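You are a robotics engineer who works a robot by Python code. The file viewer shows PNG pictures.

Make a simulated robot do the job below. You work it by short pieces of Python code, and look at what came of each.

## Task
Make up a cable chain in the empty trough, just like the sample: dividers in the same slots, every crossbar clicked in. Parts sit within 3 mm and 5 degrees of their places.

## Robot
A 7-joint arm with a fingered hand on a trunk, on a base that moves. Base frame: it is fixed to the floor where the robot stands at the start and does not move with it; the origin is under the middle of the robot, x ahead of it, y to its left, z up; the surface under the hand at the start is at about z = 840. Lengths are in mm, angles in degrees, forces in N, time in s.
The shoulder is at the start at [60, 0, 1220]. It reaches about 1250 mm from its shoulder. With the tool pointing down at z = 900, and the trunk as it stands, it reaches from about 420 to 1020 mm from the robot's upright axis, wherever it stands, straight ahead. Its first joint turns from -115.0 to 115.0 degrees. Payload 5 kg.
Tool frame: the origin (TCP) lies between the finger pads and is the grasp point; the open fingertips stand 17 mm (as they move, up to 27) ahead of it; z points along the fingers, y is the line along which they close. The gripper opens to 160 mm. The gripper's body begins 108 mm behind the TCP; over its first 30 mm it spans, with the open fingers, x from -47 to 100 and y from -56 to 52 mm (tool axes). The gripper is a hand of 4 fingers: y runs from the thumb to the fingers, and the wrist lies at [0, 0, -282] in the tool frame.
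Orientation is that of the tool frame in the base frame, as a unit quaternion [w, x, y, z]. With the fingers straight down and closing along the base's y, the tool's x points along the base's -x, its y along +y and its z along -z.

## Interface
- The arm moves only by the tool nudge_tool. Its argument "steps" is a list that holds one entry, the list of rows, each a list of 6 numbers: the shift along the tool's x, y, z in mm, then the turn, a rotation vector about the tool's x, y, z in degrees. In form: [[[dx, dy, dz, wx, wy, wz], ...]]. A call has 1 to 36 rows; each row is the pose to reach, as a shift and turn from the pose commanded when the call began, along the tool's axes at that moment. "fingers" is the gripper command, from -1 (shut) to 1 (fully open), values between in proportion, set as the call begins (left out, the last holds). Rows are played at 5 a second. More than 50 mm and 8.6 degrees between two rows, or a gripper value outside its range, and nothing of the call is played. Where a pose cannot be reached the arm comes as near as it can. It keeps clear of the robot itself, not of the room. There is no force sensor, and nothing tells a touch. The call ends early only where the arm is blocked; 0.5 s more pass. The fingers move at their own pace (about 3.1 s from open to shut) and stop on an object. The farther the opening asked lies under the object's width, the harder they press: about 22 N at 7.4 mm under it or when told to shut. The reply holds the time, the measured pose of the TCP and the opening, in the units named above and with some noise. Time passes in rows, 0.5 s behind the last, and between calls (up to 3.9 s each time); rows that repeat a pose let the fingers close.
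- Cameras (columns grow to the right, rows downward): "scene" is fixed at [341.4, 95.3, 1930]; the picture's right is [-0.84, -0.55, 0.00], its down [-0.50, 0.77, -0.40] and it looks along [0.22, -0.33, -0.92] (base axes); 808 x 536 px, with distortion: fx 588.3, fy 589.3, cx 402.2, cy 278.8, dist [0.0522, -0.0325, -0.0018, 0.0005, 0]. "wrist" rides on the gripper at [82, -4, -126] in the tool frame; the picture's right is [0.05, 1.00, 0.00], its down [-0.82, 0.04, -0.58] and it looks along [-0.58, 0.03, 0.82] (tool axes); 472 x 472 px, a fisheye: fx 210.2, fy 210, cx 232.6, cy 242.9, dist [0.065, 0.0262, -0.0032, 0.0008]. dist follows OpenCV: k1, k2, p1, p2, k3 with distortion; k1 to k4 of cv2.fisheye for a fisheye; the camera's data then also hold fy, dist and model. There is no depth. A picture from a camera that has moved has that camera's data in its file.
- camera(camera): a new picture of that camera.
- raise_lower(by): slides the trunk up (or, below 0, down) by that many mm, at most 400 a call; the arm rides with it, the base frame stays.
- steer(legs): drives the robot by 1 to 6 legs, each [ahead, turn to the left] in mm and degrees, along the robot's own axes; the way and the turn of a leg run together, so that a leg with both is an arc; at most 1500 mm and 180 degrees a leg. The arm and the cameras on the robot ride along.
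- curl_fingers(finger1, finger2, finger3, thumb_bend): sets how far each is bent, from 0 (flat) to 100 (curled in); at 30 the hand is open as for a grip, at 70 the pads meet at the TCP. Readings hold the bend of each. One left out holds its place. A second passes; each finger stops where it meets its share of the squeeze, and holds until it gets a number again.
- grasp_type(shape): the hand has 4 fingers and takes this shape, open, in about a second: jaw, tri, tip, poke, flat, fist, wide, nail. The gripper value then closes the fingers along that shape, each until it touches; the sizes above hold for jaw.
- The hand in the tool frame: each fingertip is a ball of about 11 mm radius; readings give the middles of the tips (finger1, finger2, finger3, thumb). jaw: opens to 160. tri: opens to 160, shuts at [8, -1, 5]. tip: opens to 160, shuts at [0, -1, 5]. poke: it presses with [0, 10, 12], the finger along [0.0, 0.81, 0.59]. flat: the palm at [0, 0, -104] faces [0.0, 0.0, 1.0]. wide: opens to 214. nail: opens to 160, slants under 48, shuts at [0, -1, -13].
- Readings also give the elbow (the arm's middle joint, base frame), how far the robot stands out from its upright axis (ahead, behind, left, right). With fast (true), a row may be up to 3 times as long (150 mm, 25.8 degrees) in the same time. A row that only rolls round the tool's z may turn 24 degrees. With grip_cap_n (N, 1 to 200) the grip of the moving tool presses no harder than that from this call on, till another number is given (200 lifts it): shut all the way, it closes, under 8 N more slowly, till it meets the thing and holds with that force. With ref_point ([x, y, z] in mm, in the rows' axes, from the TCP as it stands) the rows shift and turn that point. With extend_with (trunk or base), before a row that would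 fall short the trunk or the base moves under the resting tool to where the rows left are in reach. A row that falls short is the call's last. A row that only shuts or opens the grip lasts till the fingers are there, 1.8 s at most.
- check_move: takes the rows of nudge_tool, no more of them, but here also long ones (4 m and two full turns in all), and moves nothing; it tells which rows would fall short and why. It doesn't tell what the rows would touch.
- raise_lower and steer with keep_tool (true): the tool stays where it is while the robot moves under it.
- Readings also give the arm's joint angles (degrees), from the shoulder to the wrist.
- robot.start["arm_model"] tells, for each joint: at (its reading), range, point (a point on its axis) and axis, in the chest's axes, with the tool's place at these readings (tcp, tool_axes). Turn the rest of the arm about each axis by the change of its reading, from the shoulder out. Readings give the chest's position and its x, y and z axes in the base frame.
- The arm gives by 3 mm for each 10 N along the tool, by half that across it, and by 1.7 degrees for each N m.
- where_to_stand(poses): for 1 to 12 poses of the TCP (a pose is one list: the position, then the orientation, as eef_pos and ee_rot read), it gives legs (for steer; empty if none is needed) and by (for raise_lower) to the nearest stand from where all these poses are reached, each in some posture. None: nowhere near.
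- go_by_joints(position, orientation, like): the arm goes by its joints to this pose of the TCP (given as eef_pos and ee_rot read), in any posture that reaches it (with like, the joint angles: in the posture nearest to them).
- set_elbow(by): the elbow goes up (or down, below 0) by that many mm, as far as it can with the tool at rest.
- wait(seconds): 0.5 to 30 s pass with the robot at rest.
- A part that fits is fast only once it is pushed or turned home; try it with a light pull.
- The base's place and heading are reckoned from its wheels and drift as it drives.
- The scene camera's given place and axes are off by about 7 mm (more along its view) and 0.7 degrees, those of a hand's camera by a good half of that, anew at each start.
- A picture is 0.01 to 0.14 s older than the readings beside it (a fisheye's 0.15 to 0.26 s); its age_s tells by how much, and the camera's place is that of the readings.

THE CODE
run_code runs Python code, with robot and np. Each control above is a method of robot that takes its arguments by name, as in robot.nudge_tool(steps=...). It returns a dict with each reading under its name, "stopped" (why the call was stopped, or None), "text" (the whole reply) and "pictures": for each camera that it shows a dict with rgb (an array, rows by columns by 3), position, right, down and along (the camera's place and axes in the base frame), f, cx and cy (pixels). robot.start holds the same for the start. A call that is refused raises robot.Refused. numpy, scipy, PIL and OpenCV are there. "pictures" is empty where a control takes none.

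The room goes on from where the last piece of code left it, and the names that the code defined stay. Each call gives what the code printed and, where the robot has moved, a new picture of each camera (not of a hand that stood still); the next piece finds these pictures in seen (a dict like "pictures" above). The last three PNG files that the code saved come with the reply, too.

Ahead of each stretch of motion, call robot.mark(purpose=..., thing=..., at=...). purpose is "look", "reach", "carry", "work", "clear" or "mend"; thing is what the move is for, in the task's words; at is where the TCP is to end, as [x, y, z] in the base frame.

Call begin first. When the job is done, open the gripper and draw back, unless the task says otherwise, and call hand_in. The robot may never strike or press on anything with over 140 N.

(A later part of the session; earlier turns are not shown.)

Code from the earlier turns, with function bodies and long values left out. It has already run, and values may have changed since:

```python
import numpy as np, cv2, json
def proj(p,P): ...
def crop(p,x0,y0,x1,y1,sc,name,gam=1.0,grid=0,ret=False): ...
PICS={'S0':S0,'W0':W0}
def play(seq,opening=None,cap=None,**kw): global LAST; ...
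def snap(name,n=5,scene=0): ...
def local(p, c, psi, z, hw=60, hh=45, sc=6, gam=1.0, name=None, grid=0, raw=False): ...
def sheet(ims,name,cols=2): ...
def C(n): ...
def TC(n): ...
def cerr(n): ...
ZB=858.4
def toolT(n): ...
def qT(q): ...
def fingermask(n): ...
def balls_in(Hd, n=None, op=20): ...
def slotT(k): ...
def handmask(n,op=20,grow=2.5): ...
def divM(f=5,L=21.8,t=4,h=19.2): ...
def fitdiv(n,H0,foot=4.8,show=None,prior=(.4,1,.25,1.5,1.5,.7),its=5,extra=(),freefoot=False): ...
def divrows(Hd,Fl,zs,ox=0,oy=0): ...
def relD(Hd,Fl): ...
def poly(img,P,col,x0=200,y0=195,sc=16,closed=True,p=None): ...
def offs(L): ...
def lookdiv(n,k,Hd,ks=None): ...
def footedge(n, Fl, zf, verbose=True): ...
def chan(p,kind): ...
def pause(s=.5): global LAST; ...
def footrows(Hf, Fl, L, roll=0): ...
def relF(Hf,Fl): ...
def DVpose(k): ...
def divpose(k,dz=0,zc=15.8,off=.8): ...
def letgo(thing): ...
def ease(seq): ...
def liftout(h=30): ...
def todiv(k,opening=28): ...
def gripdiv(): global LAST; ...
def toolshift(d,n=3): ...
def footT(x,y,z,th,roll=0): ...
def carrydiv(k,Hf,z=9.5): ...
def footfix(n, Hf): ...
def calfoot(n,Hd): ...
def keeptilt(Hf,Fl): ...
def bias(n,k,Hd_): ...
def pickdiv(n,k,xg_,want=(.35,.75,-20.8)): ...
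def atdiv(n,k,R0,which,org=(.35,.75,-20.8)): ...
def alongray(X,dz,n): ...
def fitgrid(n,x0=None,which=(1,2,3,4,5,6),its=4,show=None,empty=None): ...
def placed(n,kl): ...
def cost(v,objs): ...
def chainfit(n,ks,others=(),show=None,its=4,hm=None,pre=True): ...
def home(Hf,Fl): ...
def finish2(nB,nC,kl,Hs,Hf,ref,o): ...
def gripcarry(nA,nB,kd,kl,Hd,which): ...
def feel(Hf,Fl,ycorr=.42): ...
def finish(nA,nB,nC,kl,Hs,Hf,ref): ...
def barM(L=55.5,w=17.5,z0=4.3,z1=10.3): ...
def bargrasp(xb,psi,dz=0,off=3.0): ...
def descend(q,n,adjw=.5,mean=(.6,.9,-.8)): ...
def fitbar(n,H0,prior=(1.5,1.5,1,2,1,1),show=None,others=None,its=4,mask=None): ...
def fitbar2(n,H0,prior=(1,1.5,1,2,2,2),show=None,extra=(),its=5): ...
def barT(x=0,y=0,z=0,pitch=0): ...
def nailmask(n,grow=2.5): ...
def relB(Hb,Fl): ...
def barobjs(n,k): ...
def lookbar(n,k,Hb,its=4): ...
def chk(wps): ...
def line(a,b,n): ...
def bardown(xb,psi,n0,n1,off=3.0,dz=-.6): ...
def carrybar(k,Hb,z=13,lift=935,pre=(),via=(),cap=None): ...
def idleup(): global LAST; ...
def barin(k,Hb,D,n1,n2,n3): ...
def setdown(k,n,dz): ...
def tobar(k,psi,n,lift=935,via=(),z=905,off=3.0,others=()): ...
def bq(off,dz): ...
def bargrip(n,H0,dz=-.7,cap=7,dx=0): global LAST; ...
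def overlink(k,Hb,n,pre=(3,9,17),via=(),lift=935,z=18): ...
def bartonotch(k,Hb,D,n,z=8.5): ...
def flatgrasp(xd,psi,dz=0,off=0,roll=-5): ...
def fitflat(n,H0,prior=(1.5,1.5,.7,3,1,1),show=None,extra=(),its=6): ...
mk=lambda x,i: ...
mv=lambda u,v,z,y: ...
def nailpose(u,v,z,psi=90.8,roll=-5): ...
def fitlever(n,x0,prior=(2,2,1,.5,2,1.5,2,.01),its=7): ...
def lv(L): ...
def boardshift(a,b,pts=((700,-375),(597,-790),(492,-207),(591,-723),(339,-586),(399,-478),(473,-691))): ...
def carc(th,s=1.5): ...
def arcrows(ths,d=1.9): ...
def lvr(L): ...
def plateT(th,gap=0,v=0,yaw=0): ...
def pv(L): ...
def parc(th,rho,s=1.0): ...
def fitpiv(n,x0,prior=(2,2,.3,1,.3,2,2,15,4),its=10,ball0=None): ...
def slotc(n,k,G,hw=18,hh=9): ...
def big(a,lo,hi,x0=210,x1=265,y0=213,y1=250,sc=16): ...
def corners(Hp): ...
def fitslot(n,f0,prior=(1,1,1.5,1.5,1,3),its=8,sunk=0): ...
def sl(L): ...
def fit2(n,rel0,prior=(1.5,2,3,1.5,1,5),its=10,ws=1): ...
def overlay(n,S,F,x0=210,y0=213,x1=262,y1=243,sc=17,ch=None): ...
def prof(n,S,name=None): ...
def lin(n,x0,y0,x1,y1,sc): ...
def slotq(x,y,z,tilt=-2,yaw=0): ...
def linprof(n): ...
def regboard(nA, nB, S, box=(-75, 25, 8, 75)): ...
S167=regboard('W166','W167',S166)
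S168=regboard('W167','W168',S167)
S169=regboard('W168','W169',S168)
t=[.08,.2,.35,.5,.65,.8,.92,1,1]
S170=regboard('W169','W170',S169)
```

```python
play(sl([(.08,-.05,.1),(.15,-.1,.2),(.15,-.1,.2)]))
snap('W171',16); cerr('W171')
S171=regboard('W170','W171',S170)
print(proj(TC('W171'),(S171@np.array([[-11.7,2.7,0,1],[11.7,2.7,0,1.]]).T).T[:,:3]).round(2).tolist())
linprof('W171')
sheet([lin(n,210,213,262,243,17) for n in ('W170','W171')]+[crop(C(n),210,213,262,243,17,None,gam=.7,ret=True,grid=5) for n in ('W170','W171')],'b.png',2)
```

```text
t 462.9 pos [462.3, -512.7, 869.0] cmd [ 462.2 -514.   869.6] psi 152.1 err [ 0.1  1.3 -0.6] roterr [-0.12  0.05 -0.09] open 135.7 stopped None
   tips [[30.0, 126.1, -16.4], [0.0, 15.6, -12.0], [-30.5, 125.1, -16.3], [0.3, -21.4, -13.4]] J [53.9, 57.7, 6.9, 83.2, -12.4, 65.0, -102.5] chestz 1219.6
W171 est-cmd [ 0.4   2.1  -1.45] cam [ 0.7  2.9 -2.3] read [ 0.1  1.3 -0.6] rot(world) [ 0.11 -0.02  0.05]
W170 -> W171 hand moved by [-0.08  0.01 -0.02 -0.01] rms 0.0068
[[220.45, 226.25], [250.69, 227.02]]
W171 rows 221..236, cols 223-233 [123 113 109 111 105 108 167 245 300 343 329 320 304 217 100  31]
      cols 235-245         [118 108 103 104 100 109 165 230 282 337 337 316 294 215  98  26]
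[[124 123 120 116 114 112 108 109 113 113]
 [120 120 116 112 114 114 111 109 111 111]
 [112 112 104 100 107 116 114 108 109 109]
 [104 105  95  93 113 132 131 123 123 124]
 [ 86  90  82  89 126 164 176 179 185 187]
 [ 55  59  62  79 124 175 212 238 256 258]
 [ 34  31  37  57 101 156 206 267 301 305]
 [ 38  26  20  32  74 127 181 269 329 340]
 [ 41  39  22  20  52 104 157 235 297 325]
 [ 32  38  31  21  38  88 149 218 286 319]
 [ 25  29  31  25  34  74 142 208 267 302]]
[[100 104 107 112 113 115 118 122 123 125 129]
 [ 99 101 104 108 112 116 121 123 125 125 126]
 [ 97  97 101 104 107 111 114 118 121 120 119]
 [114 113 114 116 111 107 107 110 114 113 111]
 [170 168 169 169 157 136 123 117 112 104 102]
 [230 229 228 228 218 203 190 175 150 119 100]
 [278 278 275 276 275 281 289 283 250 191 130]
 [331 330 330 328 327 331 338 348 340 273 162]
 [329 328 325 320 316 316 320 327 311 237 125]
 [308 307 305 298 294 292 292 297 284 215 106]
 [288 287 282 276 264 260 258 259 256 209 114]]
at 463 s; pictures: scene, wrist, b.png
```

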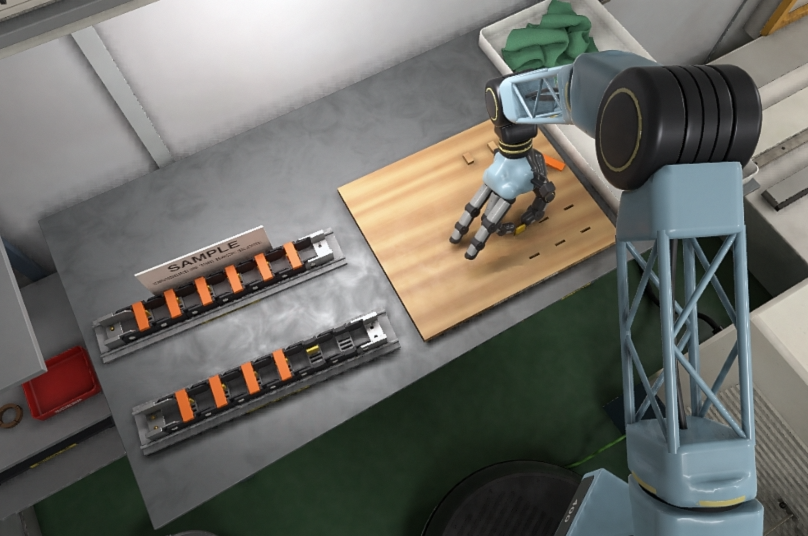

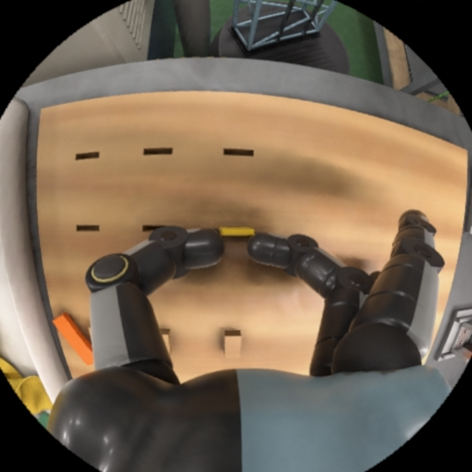

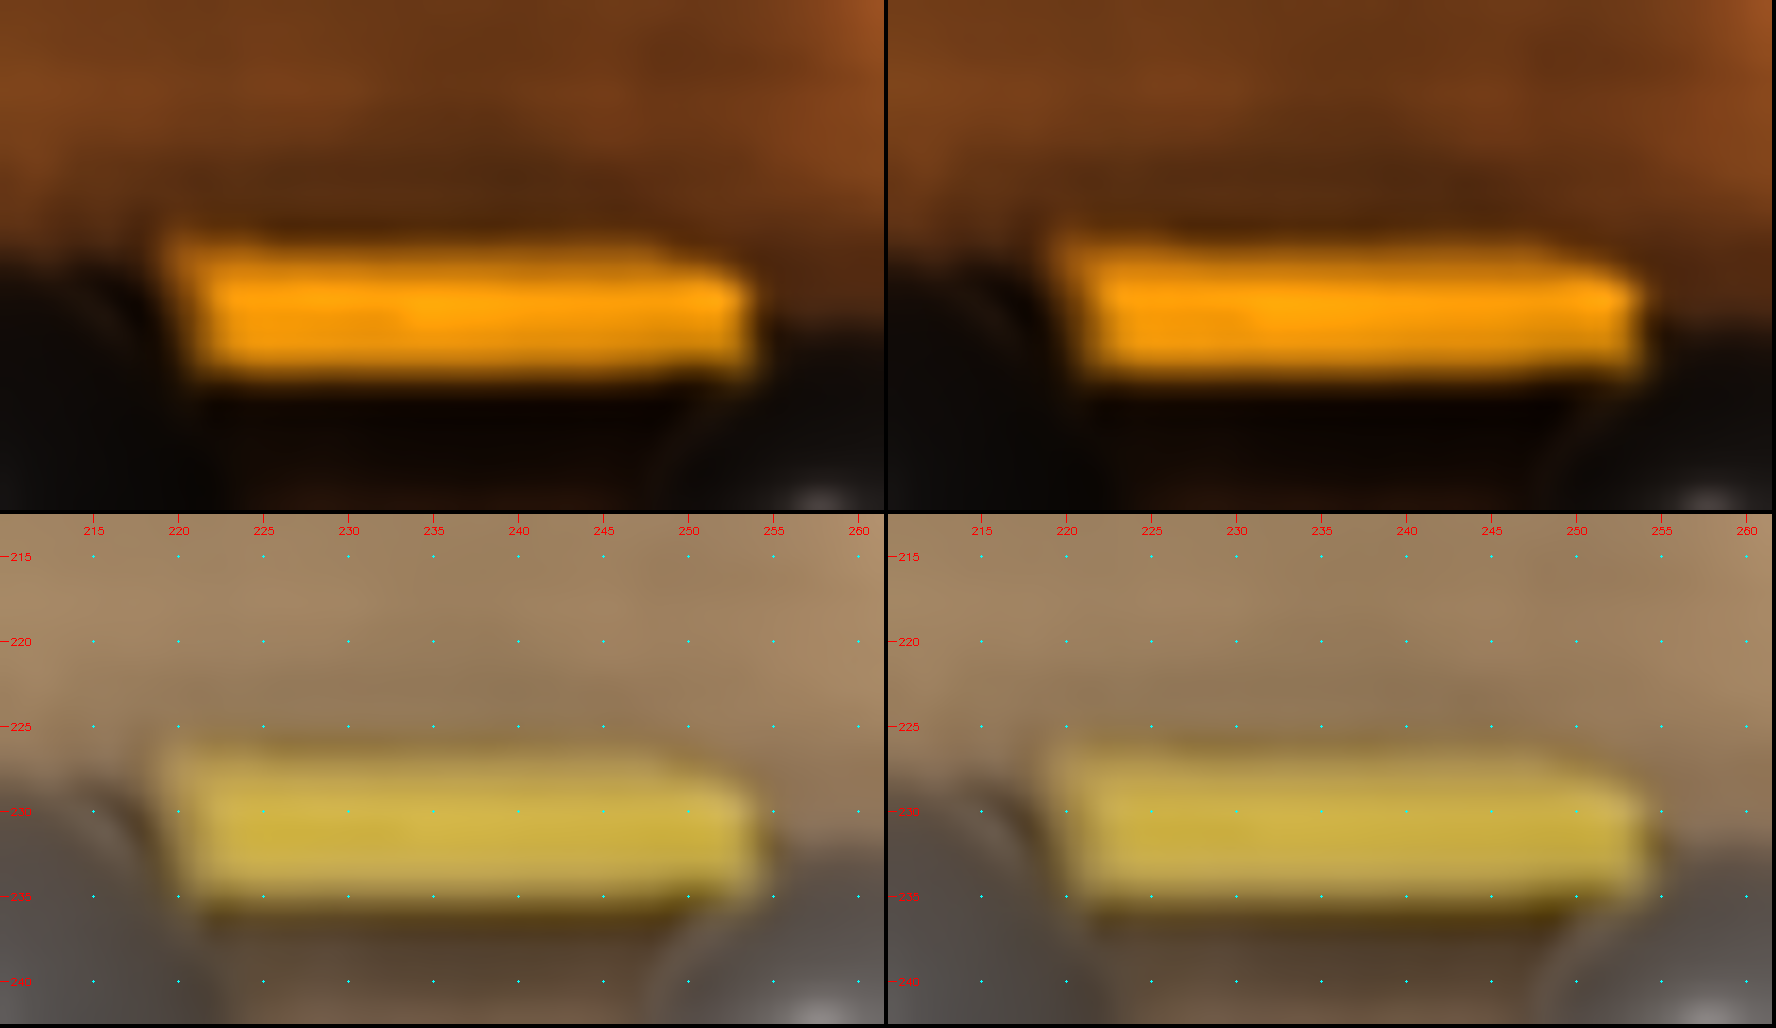

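```python
play(sl([(.3,-.08,-.1),(.6,-.16,-.2),(.85,-.22,-.3),(.95,-.25,-.35),(.95,-.25,-.35)]))
snap('W172',16); cerr('W172')
S172=regboard('W171','W172',S171)
print(proj(TC('W172'),(S172@np.array([[-11.7,2.7,0,1],[11.7,2.7,0,1.]]).T).T[:,:3]).round(2).tolist())
linprof('W172')
sheet([lin(n,210,213,262,243,17) for n in ('W171','W172')]+[crop(C(n),210,213,262,243,17,None,gam=.7,ret=True,grid=5) for n in ('W171','W172')],'b.png',2)
```

```text
t 464.0 pos [463.3, -512.2, 868.0] cmd [ 462.9 -513.3  869.2] psi 152.1 err [ 0.4  1.1 -1.2] roterr [-0.12  0.05 -0.09] open 135.7 stopped None
   tips [[30.0, 126.1, -16.4], [0.0, 15.6, -12.0], [-30.5, 125.1, -16.3], [0.3, -21.4, -13.4]] J [53.8, 57.7, 6.9, 83.3, -12.4, 64.9, -102.4] chestz 1219.6
W172 est-cmd [ 1.08  2.01 -1.86] cam [ 1.7  2.9 -2.5] read [ 0.4  1.1 -1.2] rot(world) [ 0.11 -0.    0.03]
W171 -> W172 hand moved by [ 0.99 -0.76  0.07  0.01] rms 0.0175
[[219.18, 225.22], [249.46, 226.0]]
W172 rows 221..236, cols 223-233 [121 116 113  99  63  85 165 237 283 330 336 320 294 206  91  26]
      cols 235-245         [108  99  96  93  70  67 131 216 272 323 322 305 285 207  94  24]
[[116 115 114 111 112 113 115 115 118 118]
 [111 111 108 106 102 100  96  97  99 100]
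 [104 104 100  98  92  79  64  58  58  59]
 [ 97  98  93  99 117 125 111  91  85  85]
 [ 80  84  81  95 142 194 206 187 175 174]
 [ 49  56  60  80 136 207 254 261 253 252]
 [ 30  28  36  56 104 168 224 274 290 293]
 [ 37  25  19  32  73 122 169 251 312 332]
 [ 40  38  21  19  52  98 133 204 293 336]
 [ 32  38  30  21  38  78 118 181 271 320]
 [ 24  28  30  24  32  63 110 169 244 289]]
[[107 111 113 115 117 116 114 114 115 117 119]
 [103 109 110 112 115 116 112 110 112 112 113]
 [ 79  84  86  88  92  97 102 106 107 107 105]
 [ 69  71  72  70  66  70  87 100 101 100  98]
 [129 126 126 124 112 103 110 110 100  93  88]
 [213 208 208 208 201 189 183 167 136 108  87]
 [269 265 265 268 269 271 276 266 234 181 121]
 [322 320 320 320 319 322 325 329 322 271 172]
 [319 317 315 312 307 307 308 311 305 252 152]
 [302 299 296 293 285 284 285 287 275 217 119]
 [281 278 275 271 264 260 258 258 249 203 115]]
at 464 s; pictures: scene, wrist, b.png
```

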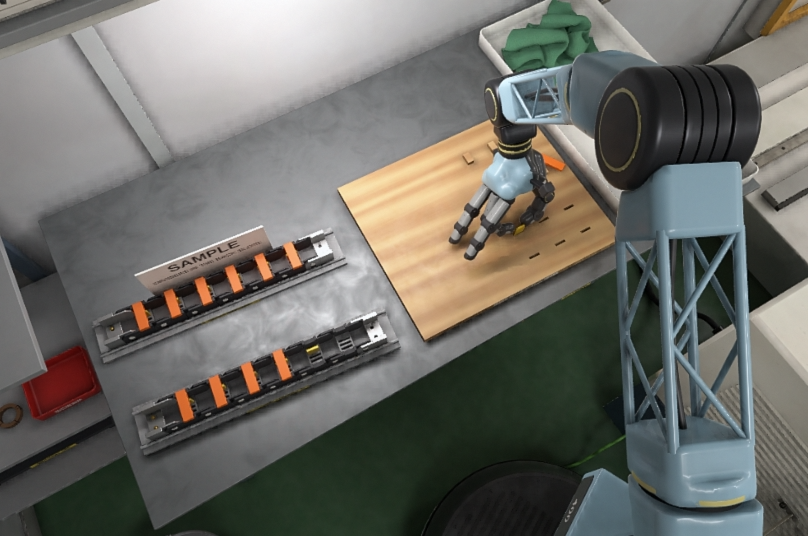

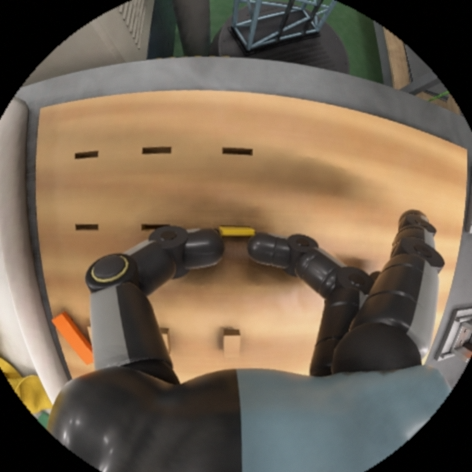

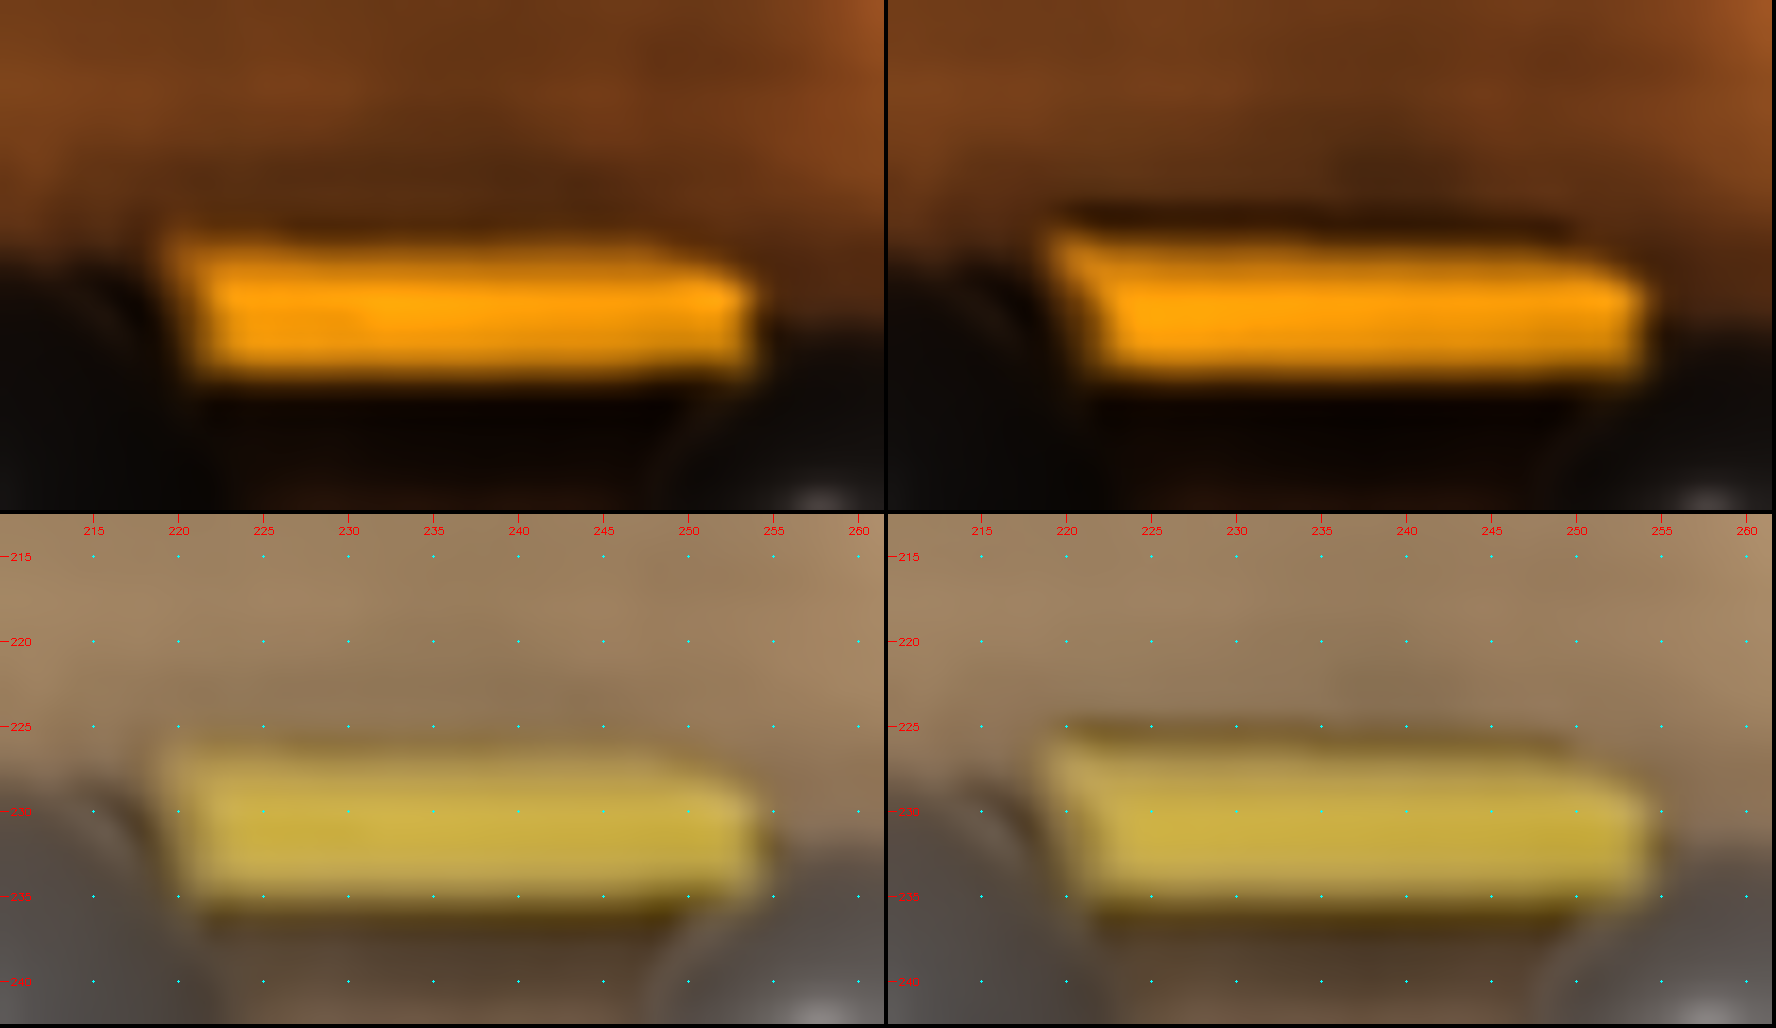

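```python
play(sl([(.35,.05,0),(.7,.1,0),(1.05,.14,0),(1.2,.15,0),(1.2,.15,0)]))
def look(n,m,S):
    snap(n,16); Sn=regboard(m,n,S)
    print(proj(TC(n),(Sn@np.array([[-11.7,2.7,0,1],[11.7,2.7,0,1.]]).T).T[:,:3]).round(2).tolist())
    linprof(n)
    sheet([lin(k,210,213,262,243,17) for k in (m,n)]+[crop(C(k),210,213,262,243,17,None,gam=.7,ret=True,grid=5) for k in (m,n)],'b.png',2); return Sn
S173=look('W173','W172',S172)
```

```text
t 465.3 pos [463.9, -510.4, 867.7] cmd [ 463.3 -512.2  869.2] psi 152.1 err [ 0.6  1.8 -1.5] roterr [-0.12  0.05 -0.09] open 135.8 stopped None
   tips [[30.0, 126.1, -16.4], [0.0, 15.6, -12.0], [-30.5, 125.1, -16.3], [0.3, -21.4, -13.4]] J [53.8, 57.6, 6.9, 83.4, -12.4, 64.9, -102.3] chestz 1219.6
W172 -> W173 hand moved by [ 1.63 -0.44  0.53  0.01] rms 0.0151
[[217.07, 224.54], [247.31, 225.32]]
W173 rows 221..236, cols 223-233 [121 116 108  82  51 123 232 285 321 361 359 348 330 252 138  57]
      cols 235-245         [119 114 110  91  52  94 188 255 301 360 381 359 330 250 133  49]
[[125 125 117 114 112 110 109 110 110 109]
 [122 118  95  82  78  77  77  78  78  78]
 [114 107  64  38  40  48  48  49  50  49]
 [105  98  50  36  69 109 118 123 122 122]
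 [ 87  83  46  48 117 195 218 229 232 230]
 [ 57  56  38  54 132 223 260 277 281 284]
 [ 38  30  28  54 130 217 262 296 310 318]
 [ 43  28  20  43 116 193 236 296 334 352]
 [ 46  43  22  27  82 156 193 248 314 347]
 [ 36  43  33  25  56 120 168 223 308 352]
 [ 28  34  35  29  40  85 146 213 298 340]]
[[119 123 127 128 128 129 128 129 129 130 130]
 [ 98 109 118 122 128 130 129 128 128 127 128]
 [ 59  78 102 114 125 128 124 123 122 121 119]
 [ 96 111 130 137 141 137 126 119 117 114 111]
 [178 181 187 187 189 177 153 133 117 106 101]
 [238 233 231 234 239 234 216 193 159 123 102]
 [286 281 279 283 291 297 301 300 270 206 138]
 [348 345 346 348 349 353 367 389 383 308 190]
 [371 368 365 363 355 354 362 381 367 279 159]
 [357 350 343 335 327 321 323 321 292 209 103]
 [328 321 312 302 295 291 282 267 241 181  96]]
at 465 s; pictures: scene, wrist, b.png
```

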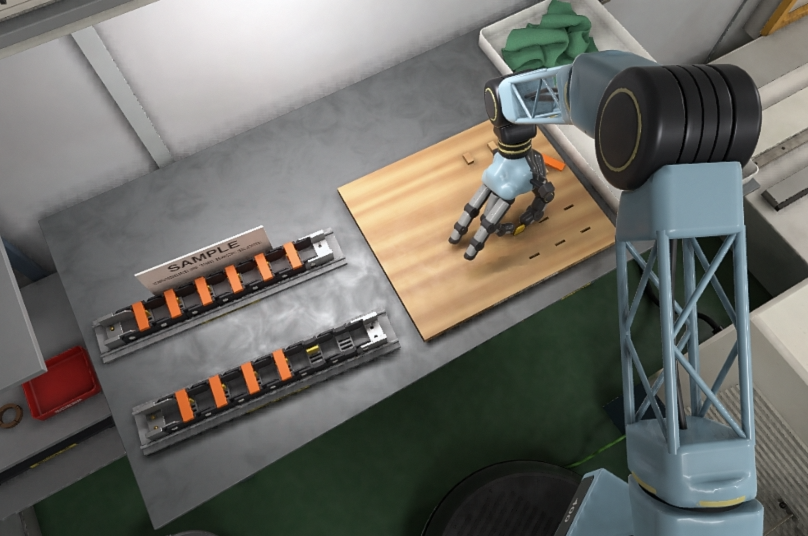

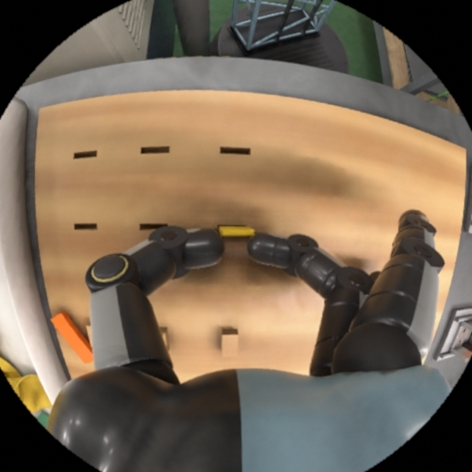

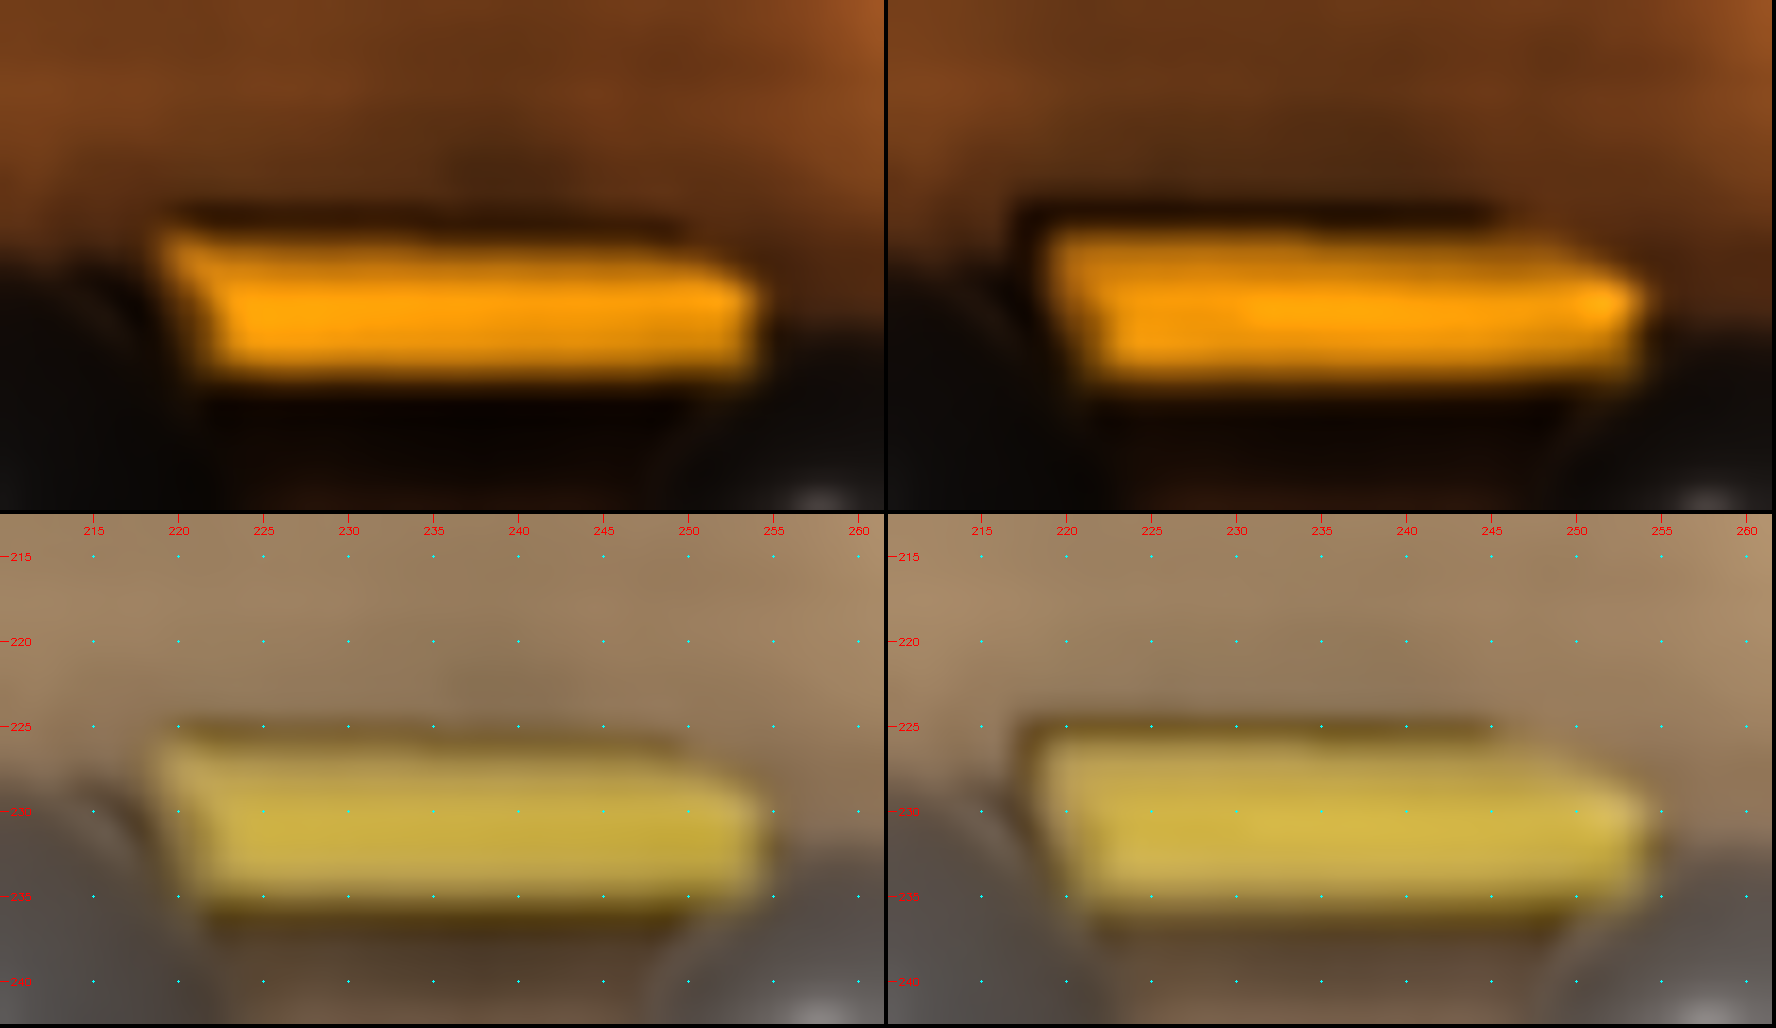

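```python
def yellow(a): return np.clip(((a[...,0]+a[...,1])/2-a[...,2])/np.maximum(a.mean(-1),20),0,3)
ims=[];FL_=[]
for n in ['W%d'%k for k in range(98,160)]:
    if n not in PICS or 'cmd' not in PICS[n]: continue
    p=C(n); t=toolT(n)[:3,3]
    if t[1]>-430: continue
    a,Uu,Vv=local(p,t[:2],61,ZB+4,60,60,2,raw=True); m=(yellow(a)>.85)&(a[...,1]>.72*a[...,0])&(a.mean(-1)>50)
    from scipy.ndimage import label
    L,k=label(m)
    if k==0: continue
    cnt=np.bincount(L.ravel())[1:]; i=cnt.argmax()+1; area=cnt.max()/4
    if area<430: continue
    u,v=Uu[L==i].mean(),Vv[L==i].mean(); an=np.radians(61); c=t[:2]+u*np.array([np.cos(an),np.sin(an)])+v*np.array([-np.sin(an),np.cos(an)])
    FL_.append((n,c,area)); im=local(p,c,61,ZB+4,19,19,9,gam=.8); cv2.putText(im,n,(5,15),0,.5,(255,0,0),1); ims.append(im)
print([(n,c.round(0).tolist(),round(a)) for n,c,a in FL_])
sheet(ims[:20],'a.png',5)
```

```text
[('W131', [371.0, -513.0], 474), ('W144', [514.0, -543.0], 502), ('W145', [515.0, -543.0], 520), ('W146', [519.0, -542.0], 520), ('W147', [519.0, -543.0], 548), ('W148', [524.0, -545.0], 529), ('W149', [524.0, -543.0], 520), ('W152', [524.0, -541.0], 588), ('W153', [522.0, -545.0], 548), ('W156', [522.0, -546.0], 550), ('W157', [521.0, -546.0], 498)]
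at 465 s; pictures: a.png
```

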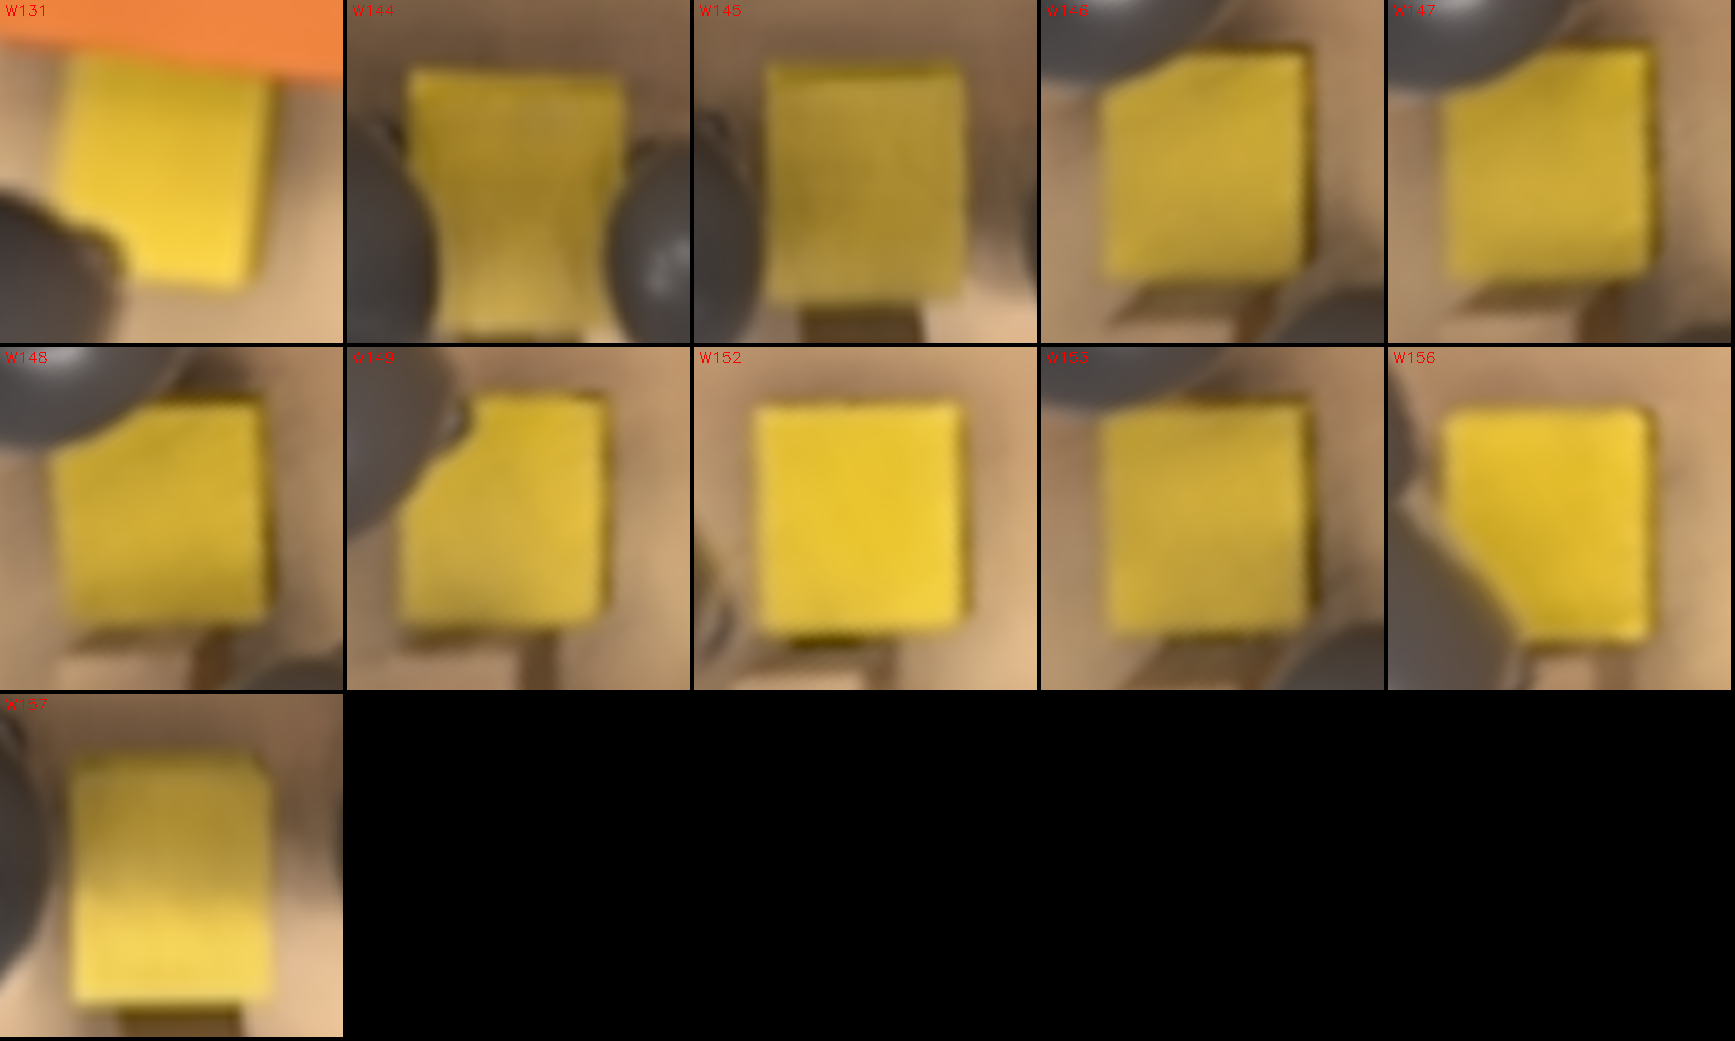

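```python
play(sl([(-.25,.1,-.1),(-.5,.2,-.2),(-.7,.27,-.3),(-.75,.3,-.35),(-.75,.3,-.35)]))
S174=look('W174','W173',S173)
```

```text
t 466.5 pos [461.7, -511.7, 867.5] cmd [ 462.7 -512.7  868.9] psi 152.1 err [-1.   1.  -1.4] roterr [-0.12  0.05 -0.09] open 135.7 stopped None
   tips [[30.0, 126.1, -16.4], [0.0, 15.6, -12.0], [-30.5, 125.1, -16.3], [0.3, -21.4, -13.4]] J [53.8, 57.7, 6.9, 83.3, -12.4, 64.9, -102.4] chestz 1219.6
W173 -> W174 hand moved by [-0.02  0.53 -0.31 -0.01] rms 0.0154
[[217.09, 225.26], [247.36, 226.03]]
W174 rows 221..236, cols 223-233 [125 118 116 106  68  70 152 256 327 365 317 289 258 175  80  29]
      cols 235-245         [115 106 103 101  75  53 122 241 314 356 316 298 278 196  88  26]
[[123 124 124 125 124 122 121 121 123 124]
 [118 120 115 110 108 107 107 106 108 110]
 [113 108  79  60  58  61  65  65  65  65]
 [106  98  54  31  40  60  66  66  68  69]
 [ 87  83  45  33  68 119 139 146 154 158]
 [ 54  54  35  40  97 174 218 248 262 265]
 [ 32  28  25  40  97 172 235 301 322 322]
 [ 39  26  18  33  85 153 221 313 340 341]
 [ 44  41  21  20  62 130 201 281 302 304]
 [ 35  40  31  20  44 110 190 261 281 283]
 [ 26  31  33  27  39  91 171 233 244 247]]
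[[110 113 115 117 117 115 118 121 124 126 132]
 [110 114 115 115 115 109 111 116 120 123 127]
 [ 84  90  93  98 107 104 104 110 115 116 117]
 [ 51  56  62  77 102 102  98 102 107 110 110]
 [115 118 121 131 145 130 113 108 106 102 101]
 [238 238 235 232 225 204 188 173 148 116 100]
 [310 310 305 304 304 306 309 298 255 186 121]
 [350 349 346 344 349 363 372 370 347 266 152]
 [313 311 305 301 305 329 343 347 326 247 137]
 [299 298 294 288 284 295 303 306 291 215 102]
 [288 285 279 274 260 257 257 258 252 199  97]]
at 466 s; pictures: scene, wrist, b.png
```

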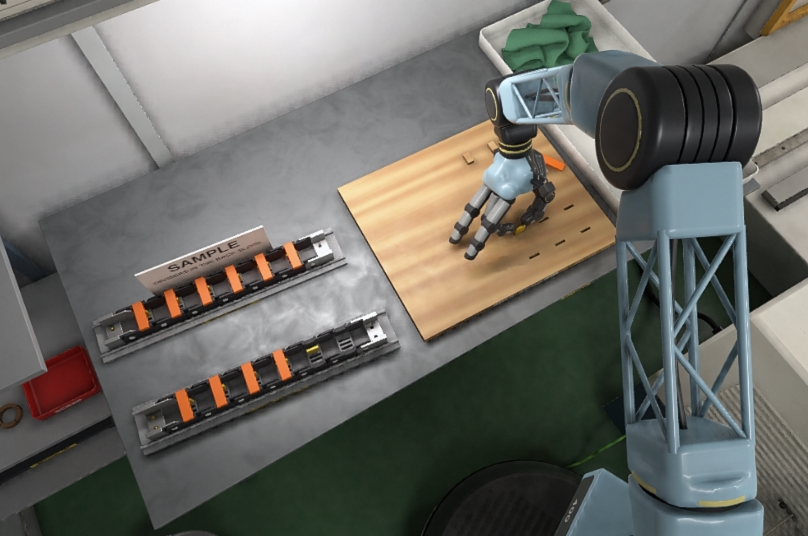

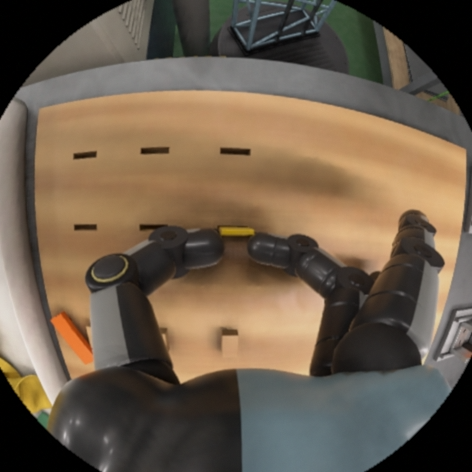

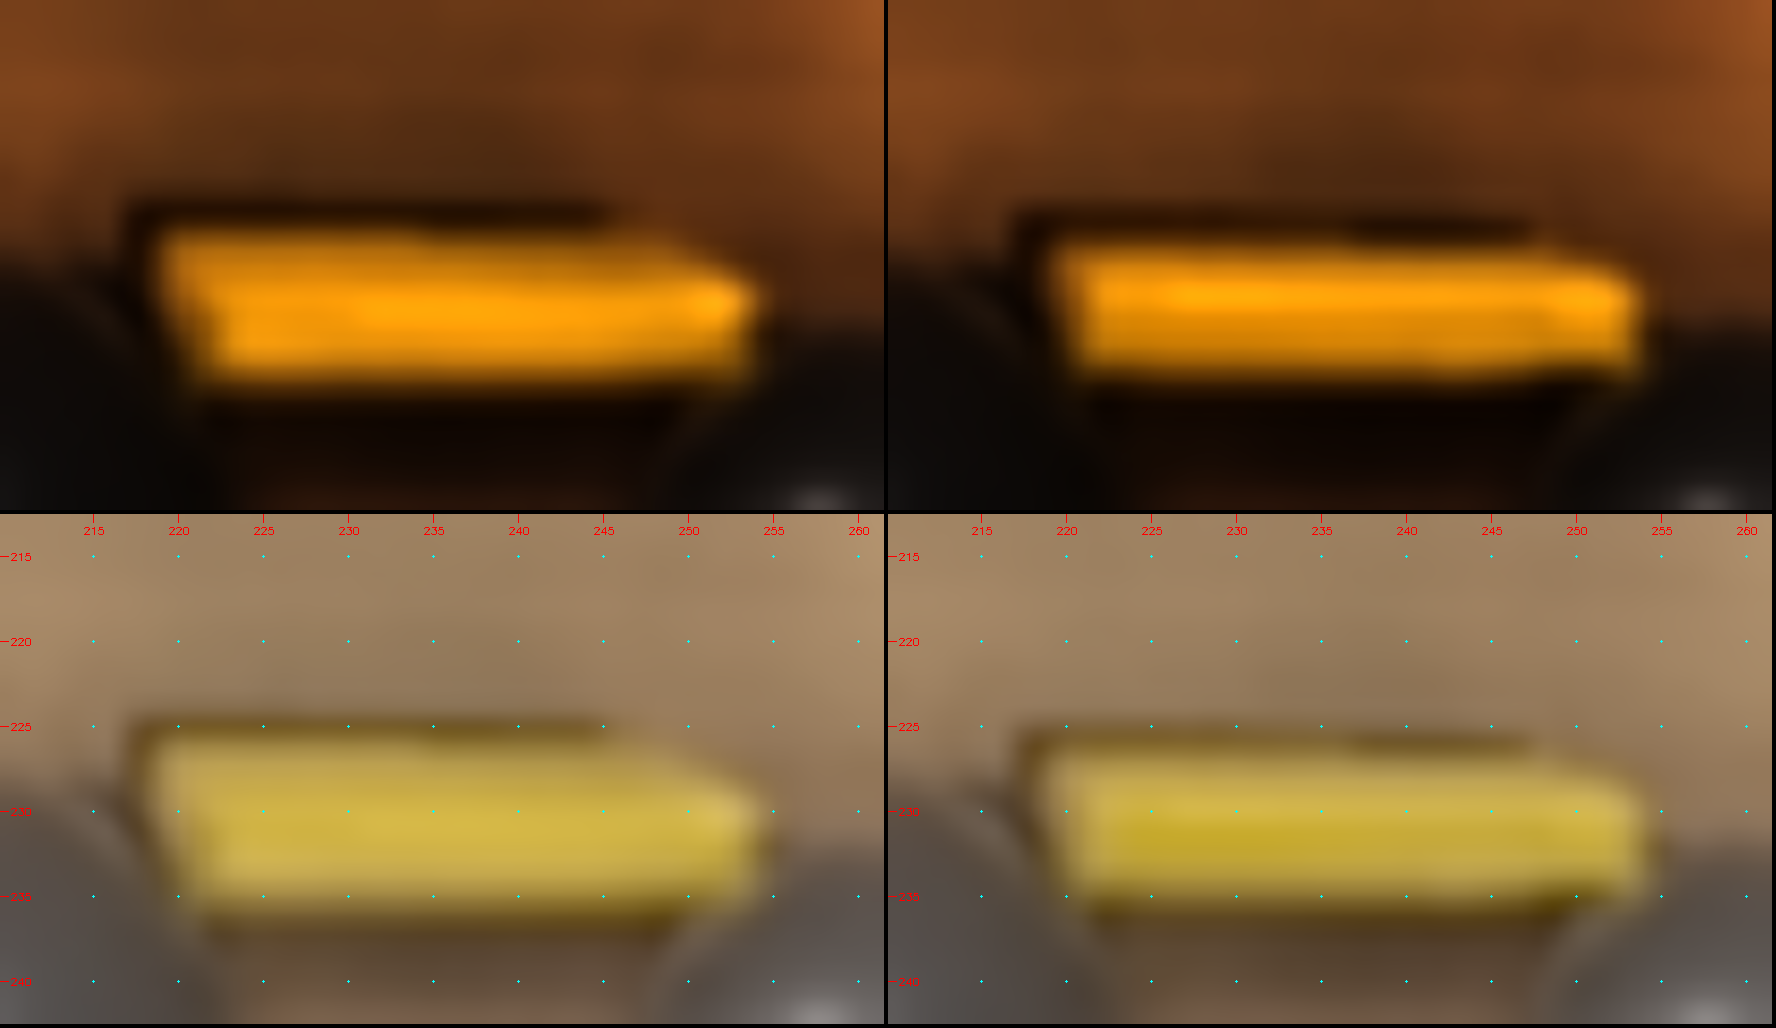

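```python
play(sl([(-.3,0,0),(-.55,.03,0),(-.55,.03,0),(-.55,.03,0)]))
S175=look('W175','W174',S174)
```

```text
t 467.3 pos [461.7, -511.6, 867.5] cmd [ 462.4 -513.2  868.9] psi 152.1 err [-0.7  1.6 -1.4] roterr [-0.12  0.05 -0.09] open 135.7 stopped None
   tips [[30.0, 126.1, -16.4], [0.0, 15.6, -12.0], [-30.5, 125.1, -16.3], [0.3, -21.4, -13.4]] J [53.8, 57.7, 6.9, 83.3, -12.4, 64.9, -102.4] chestz 1219.6
W174 -> W175 hand moved by [-1.01  0.29 -0.28 -0.02] rms 0.0152
[[218.4, 225.7], [248.69, 226.47]]
W175 rows 221..236, cols 223-233 [127 116 113 112  94  85 154 258 335 382 324 292 262 179  81  26]
      cols 235-245         [119 111 107 109  95  77 141 244 312 354 319 303 288 208  94  25]
[[124 123 120 119 117 113 112 112 116 117]
 [118 116 114 114 114 111 109 109 111 112]
 [110 110 104 100  96  91  87  87  87  88]
 [103 104  96  84  80  82  82  82  82  82]
 [ 86  91  88  80  98 132 148 153 154 156]
 [ 53  61  69  80 125 189 230 255 264 265]
 [ 32  30  41  67 123 188 246 313 343 349]
 [ 39  26  22  43 100 166 229 330 382 394]
 [ 47  43  22  23  69 140 206 290 320 324]
 [ 37  42  33  22  50 118 196 269 286 287]
 [ 27  33  35  29  44  98 176 239 251 253]]
[[114 118 121 123 124 123 124 126 128 130 134]
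 [116 120 122 123 124 118 118 122 125 125 127]
 [ 97 101 105 110 114 109 112 116 119 119 119]
 [ 65  69  79  96 105 103 104 108 113 113 112]
 [127 130 139 150 149 128 118 115 112 105 103]
 [240 241 241 244 229 203 191 180 153 120 100]
 [309 308 307 309 306 306 311 300 258 187 123]
 [347 353 358 362 361 362 369 371 347 267 156]
 [315 330 345 346 341 341 343 345 326 250 141]
 [304 312 317 312 307 306 306 309 293 219 105]
 [293 290 284 277 268 265 262 263 256 202 100]]
at 467 s; pictures: scene, wrist, b.png
```

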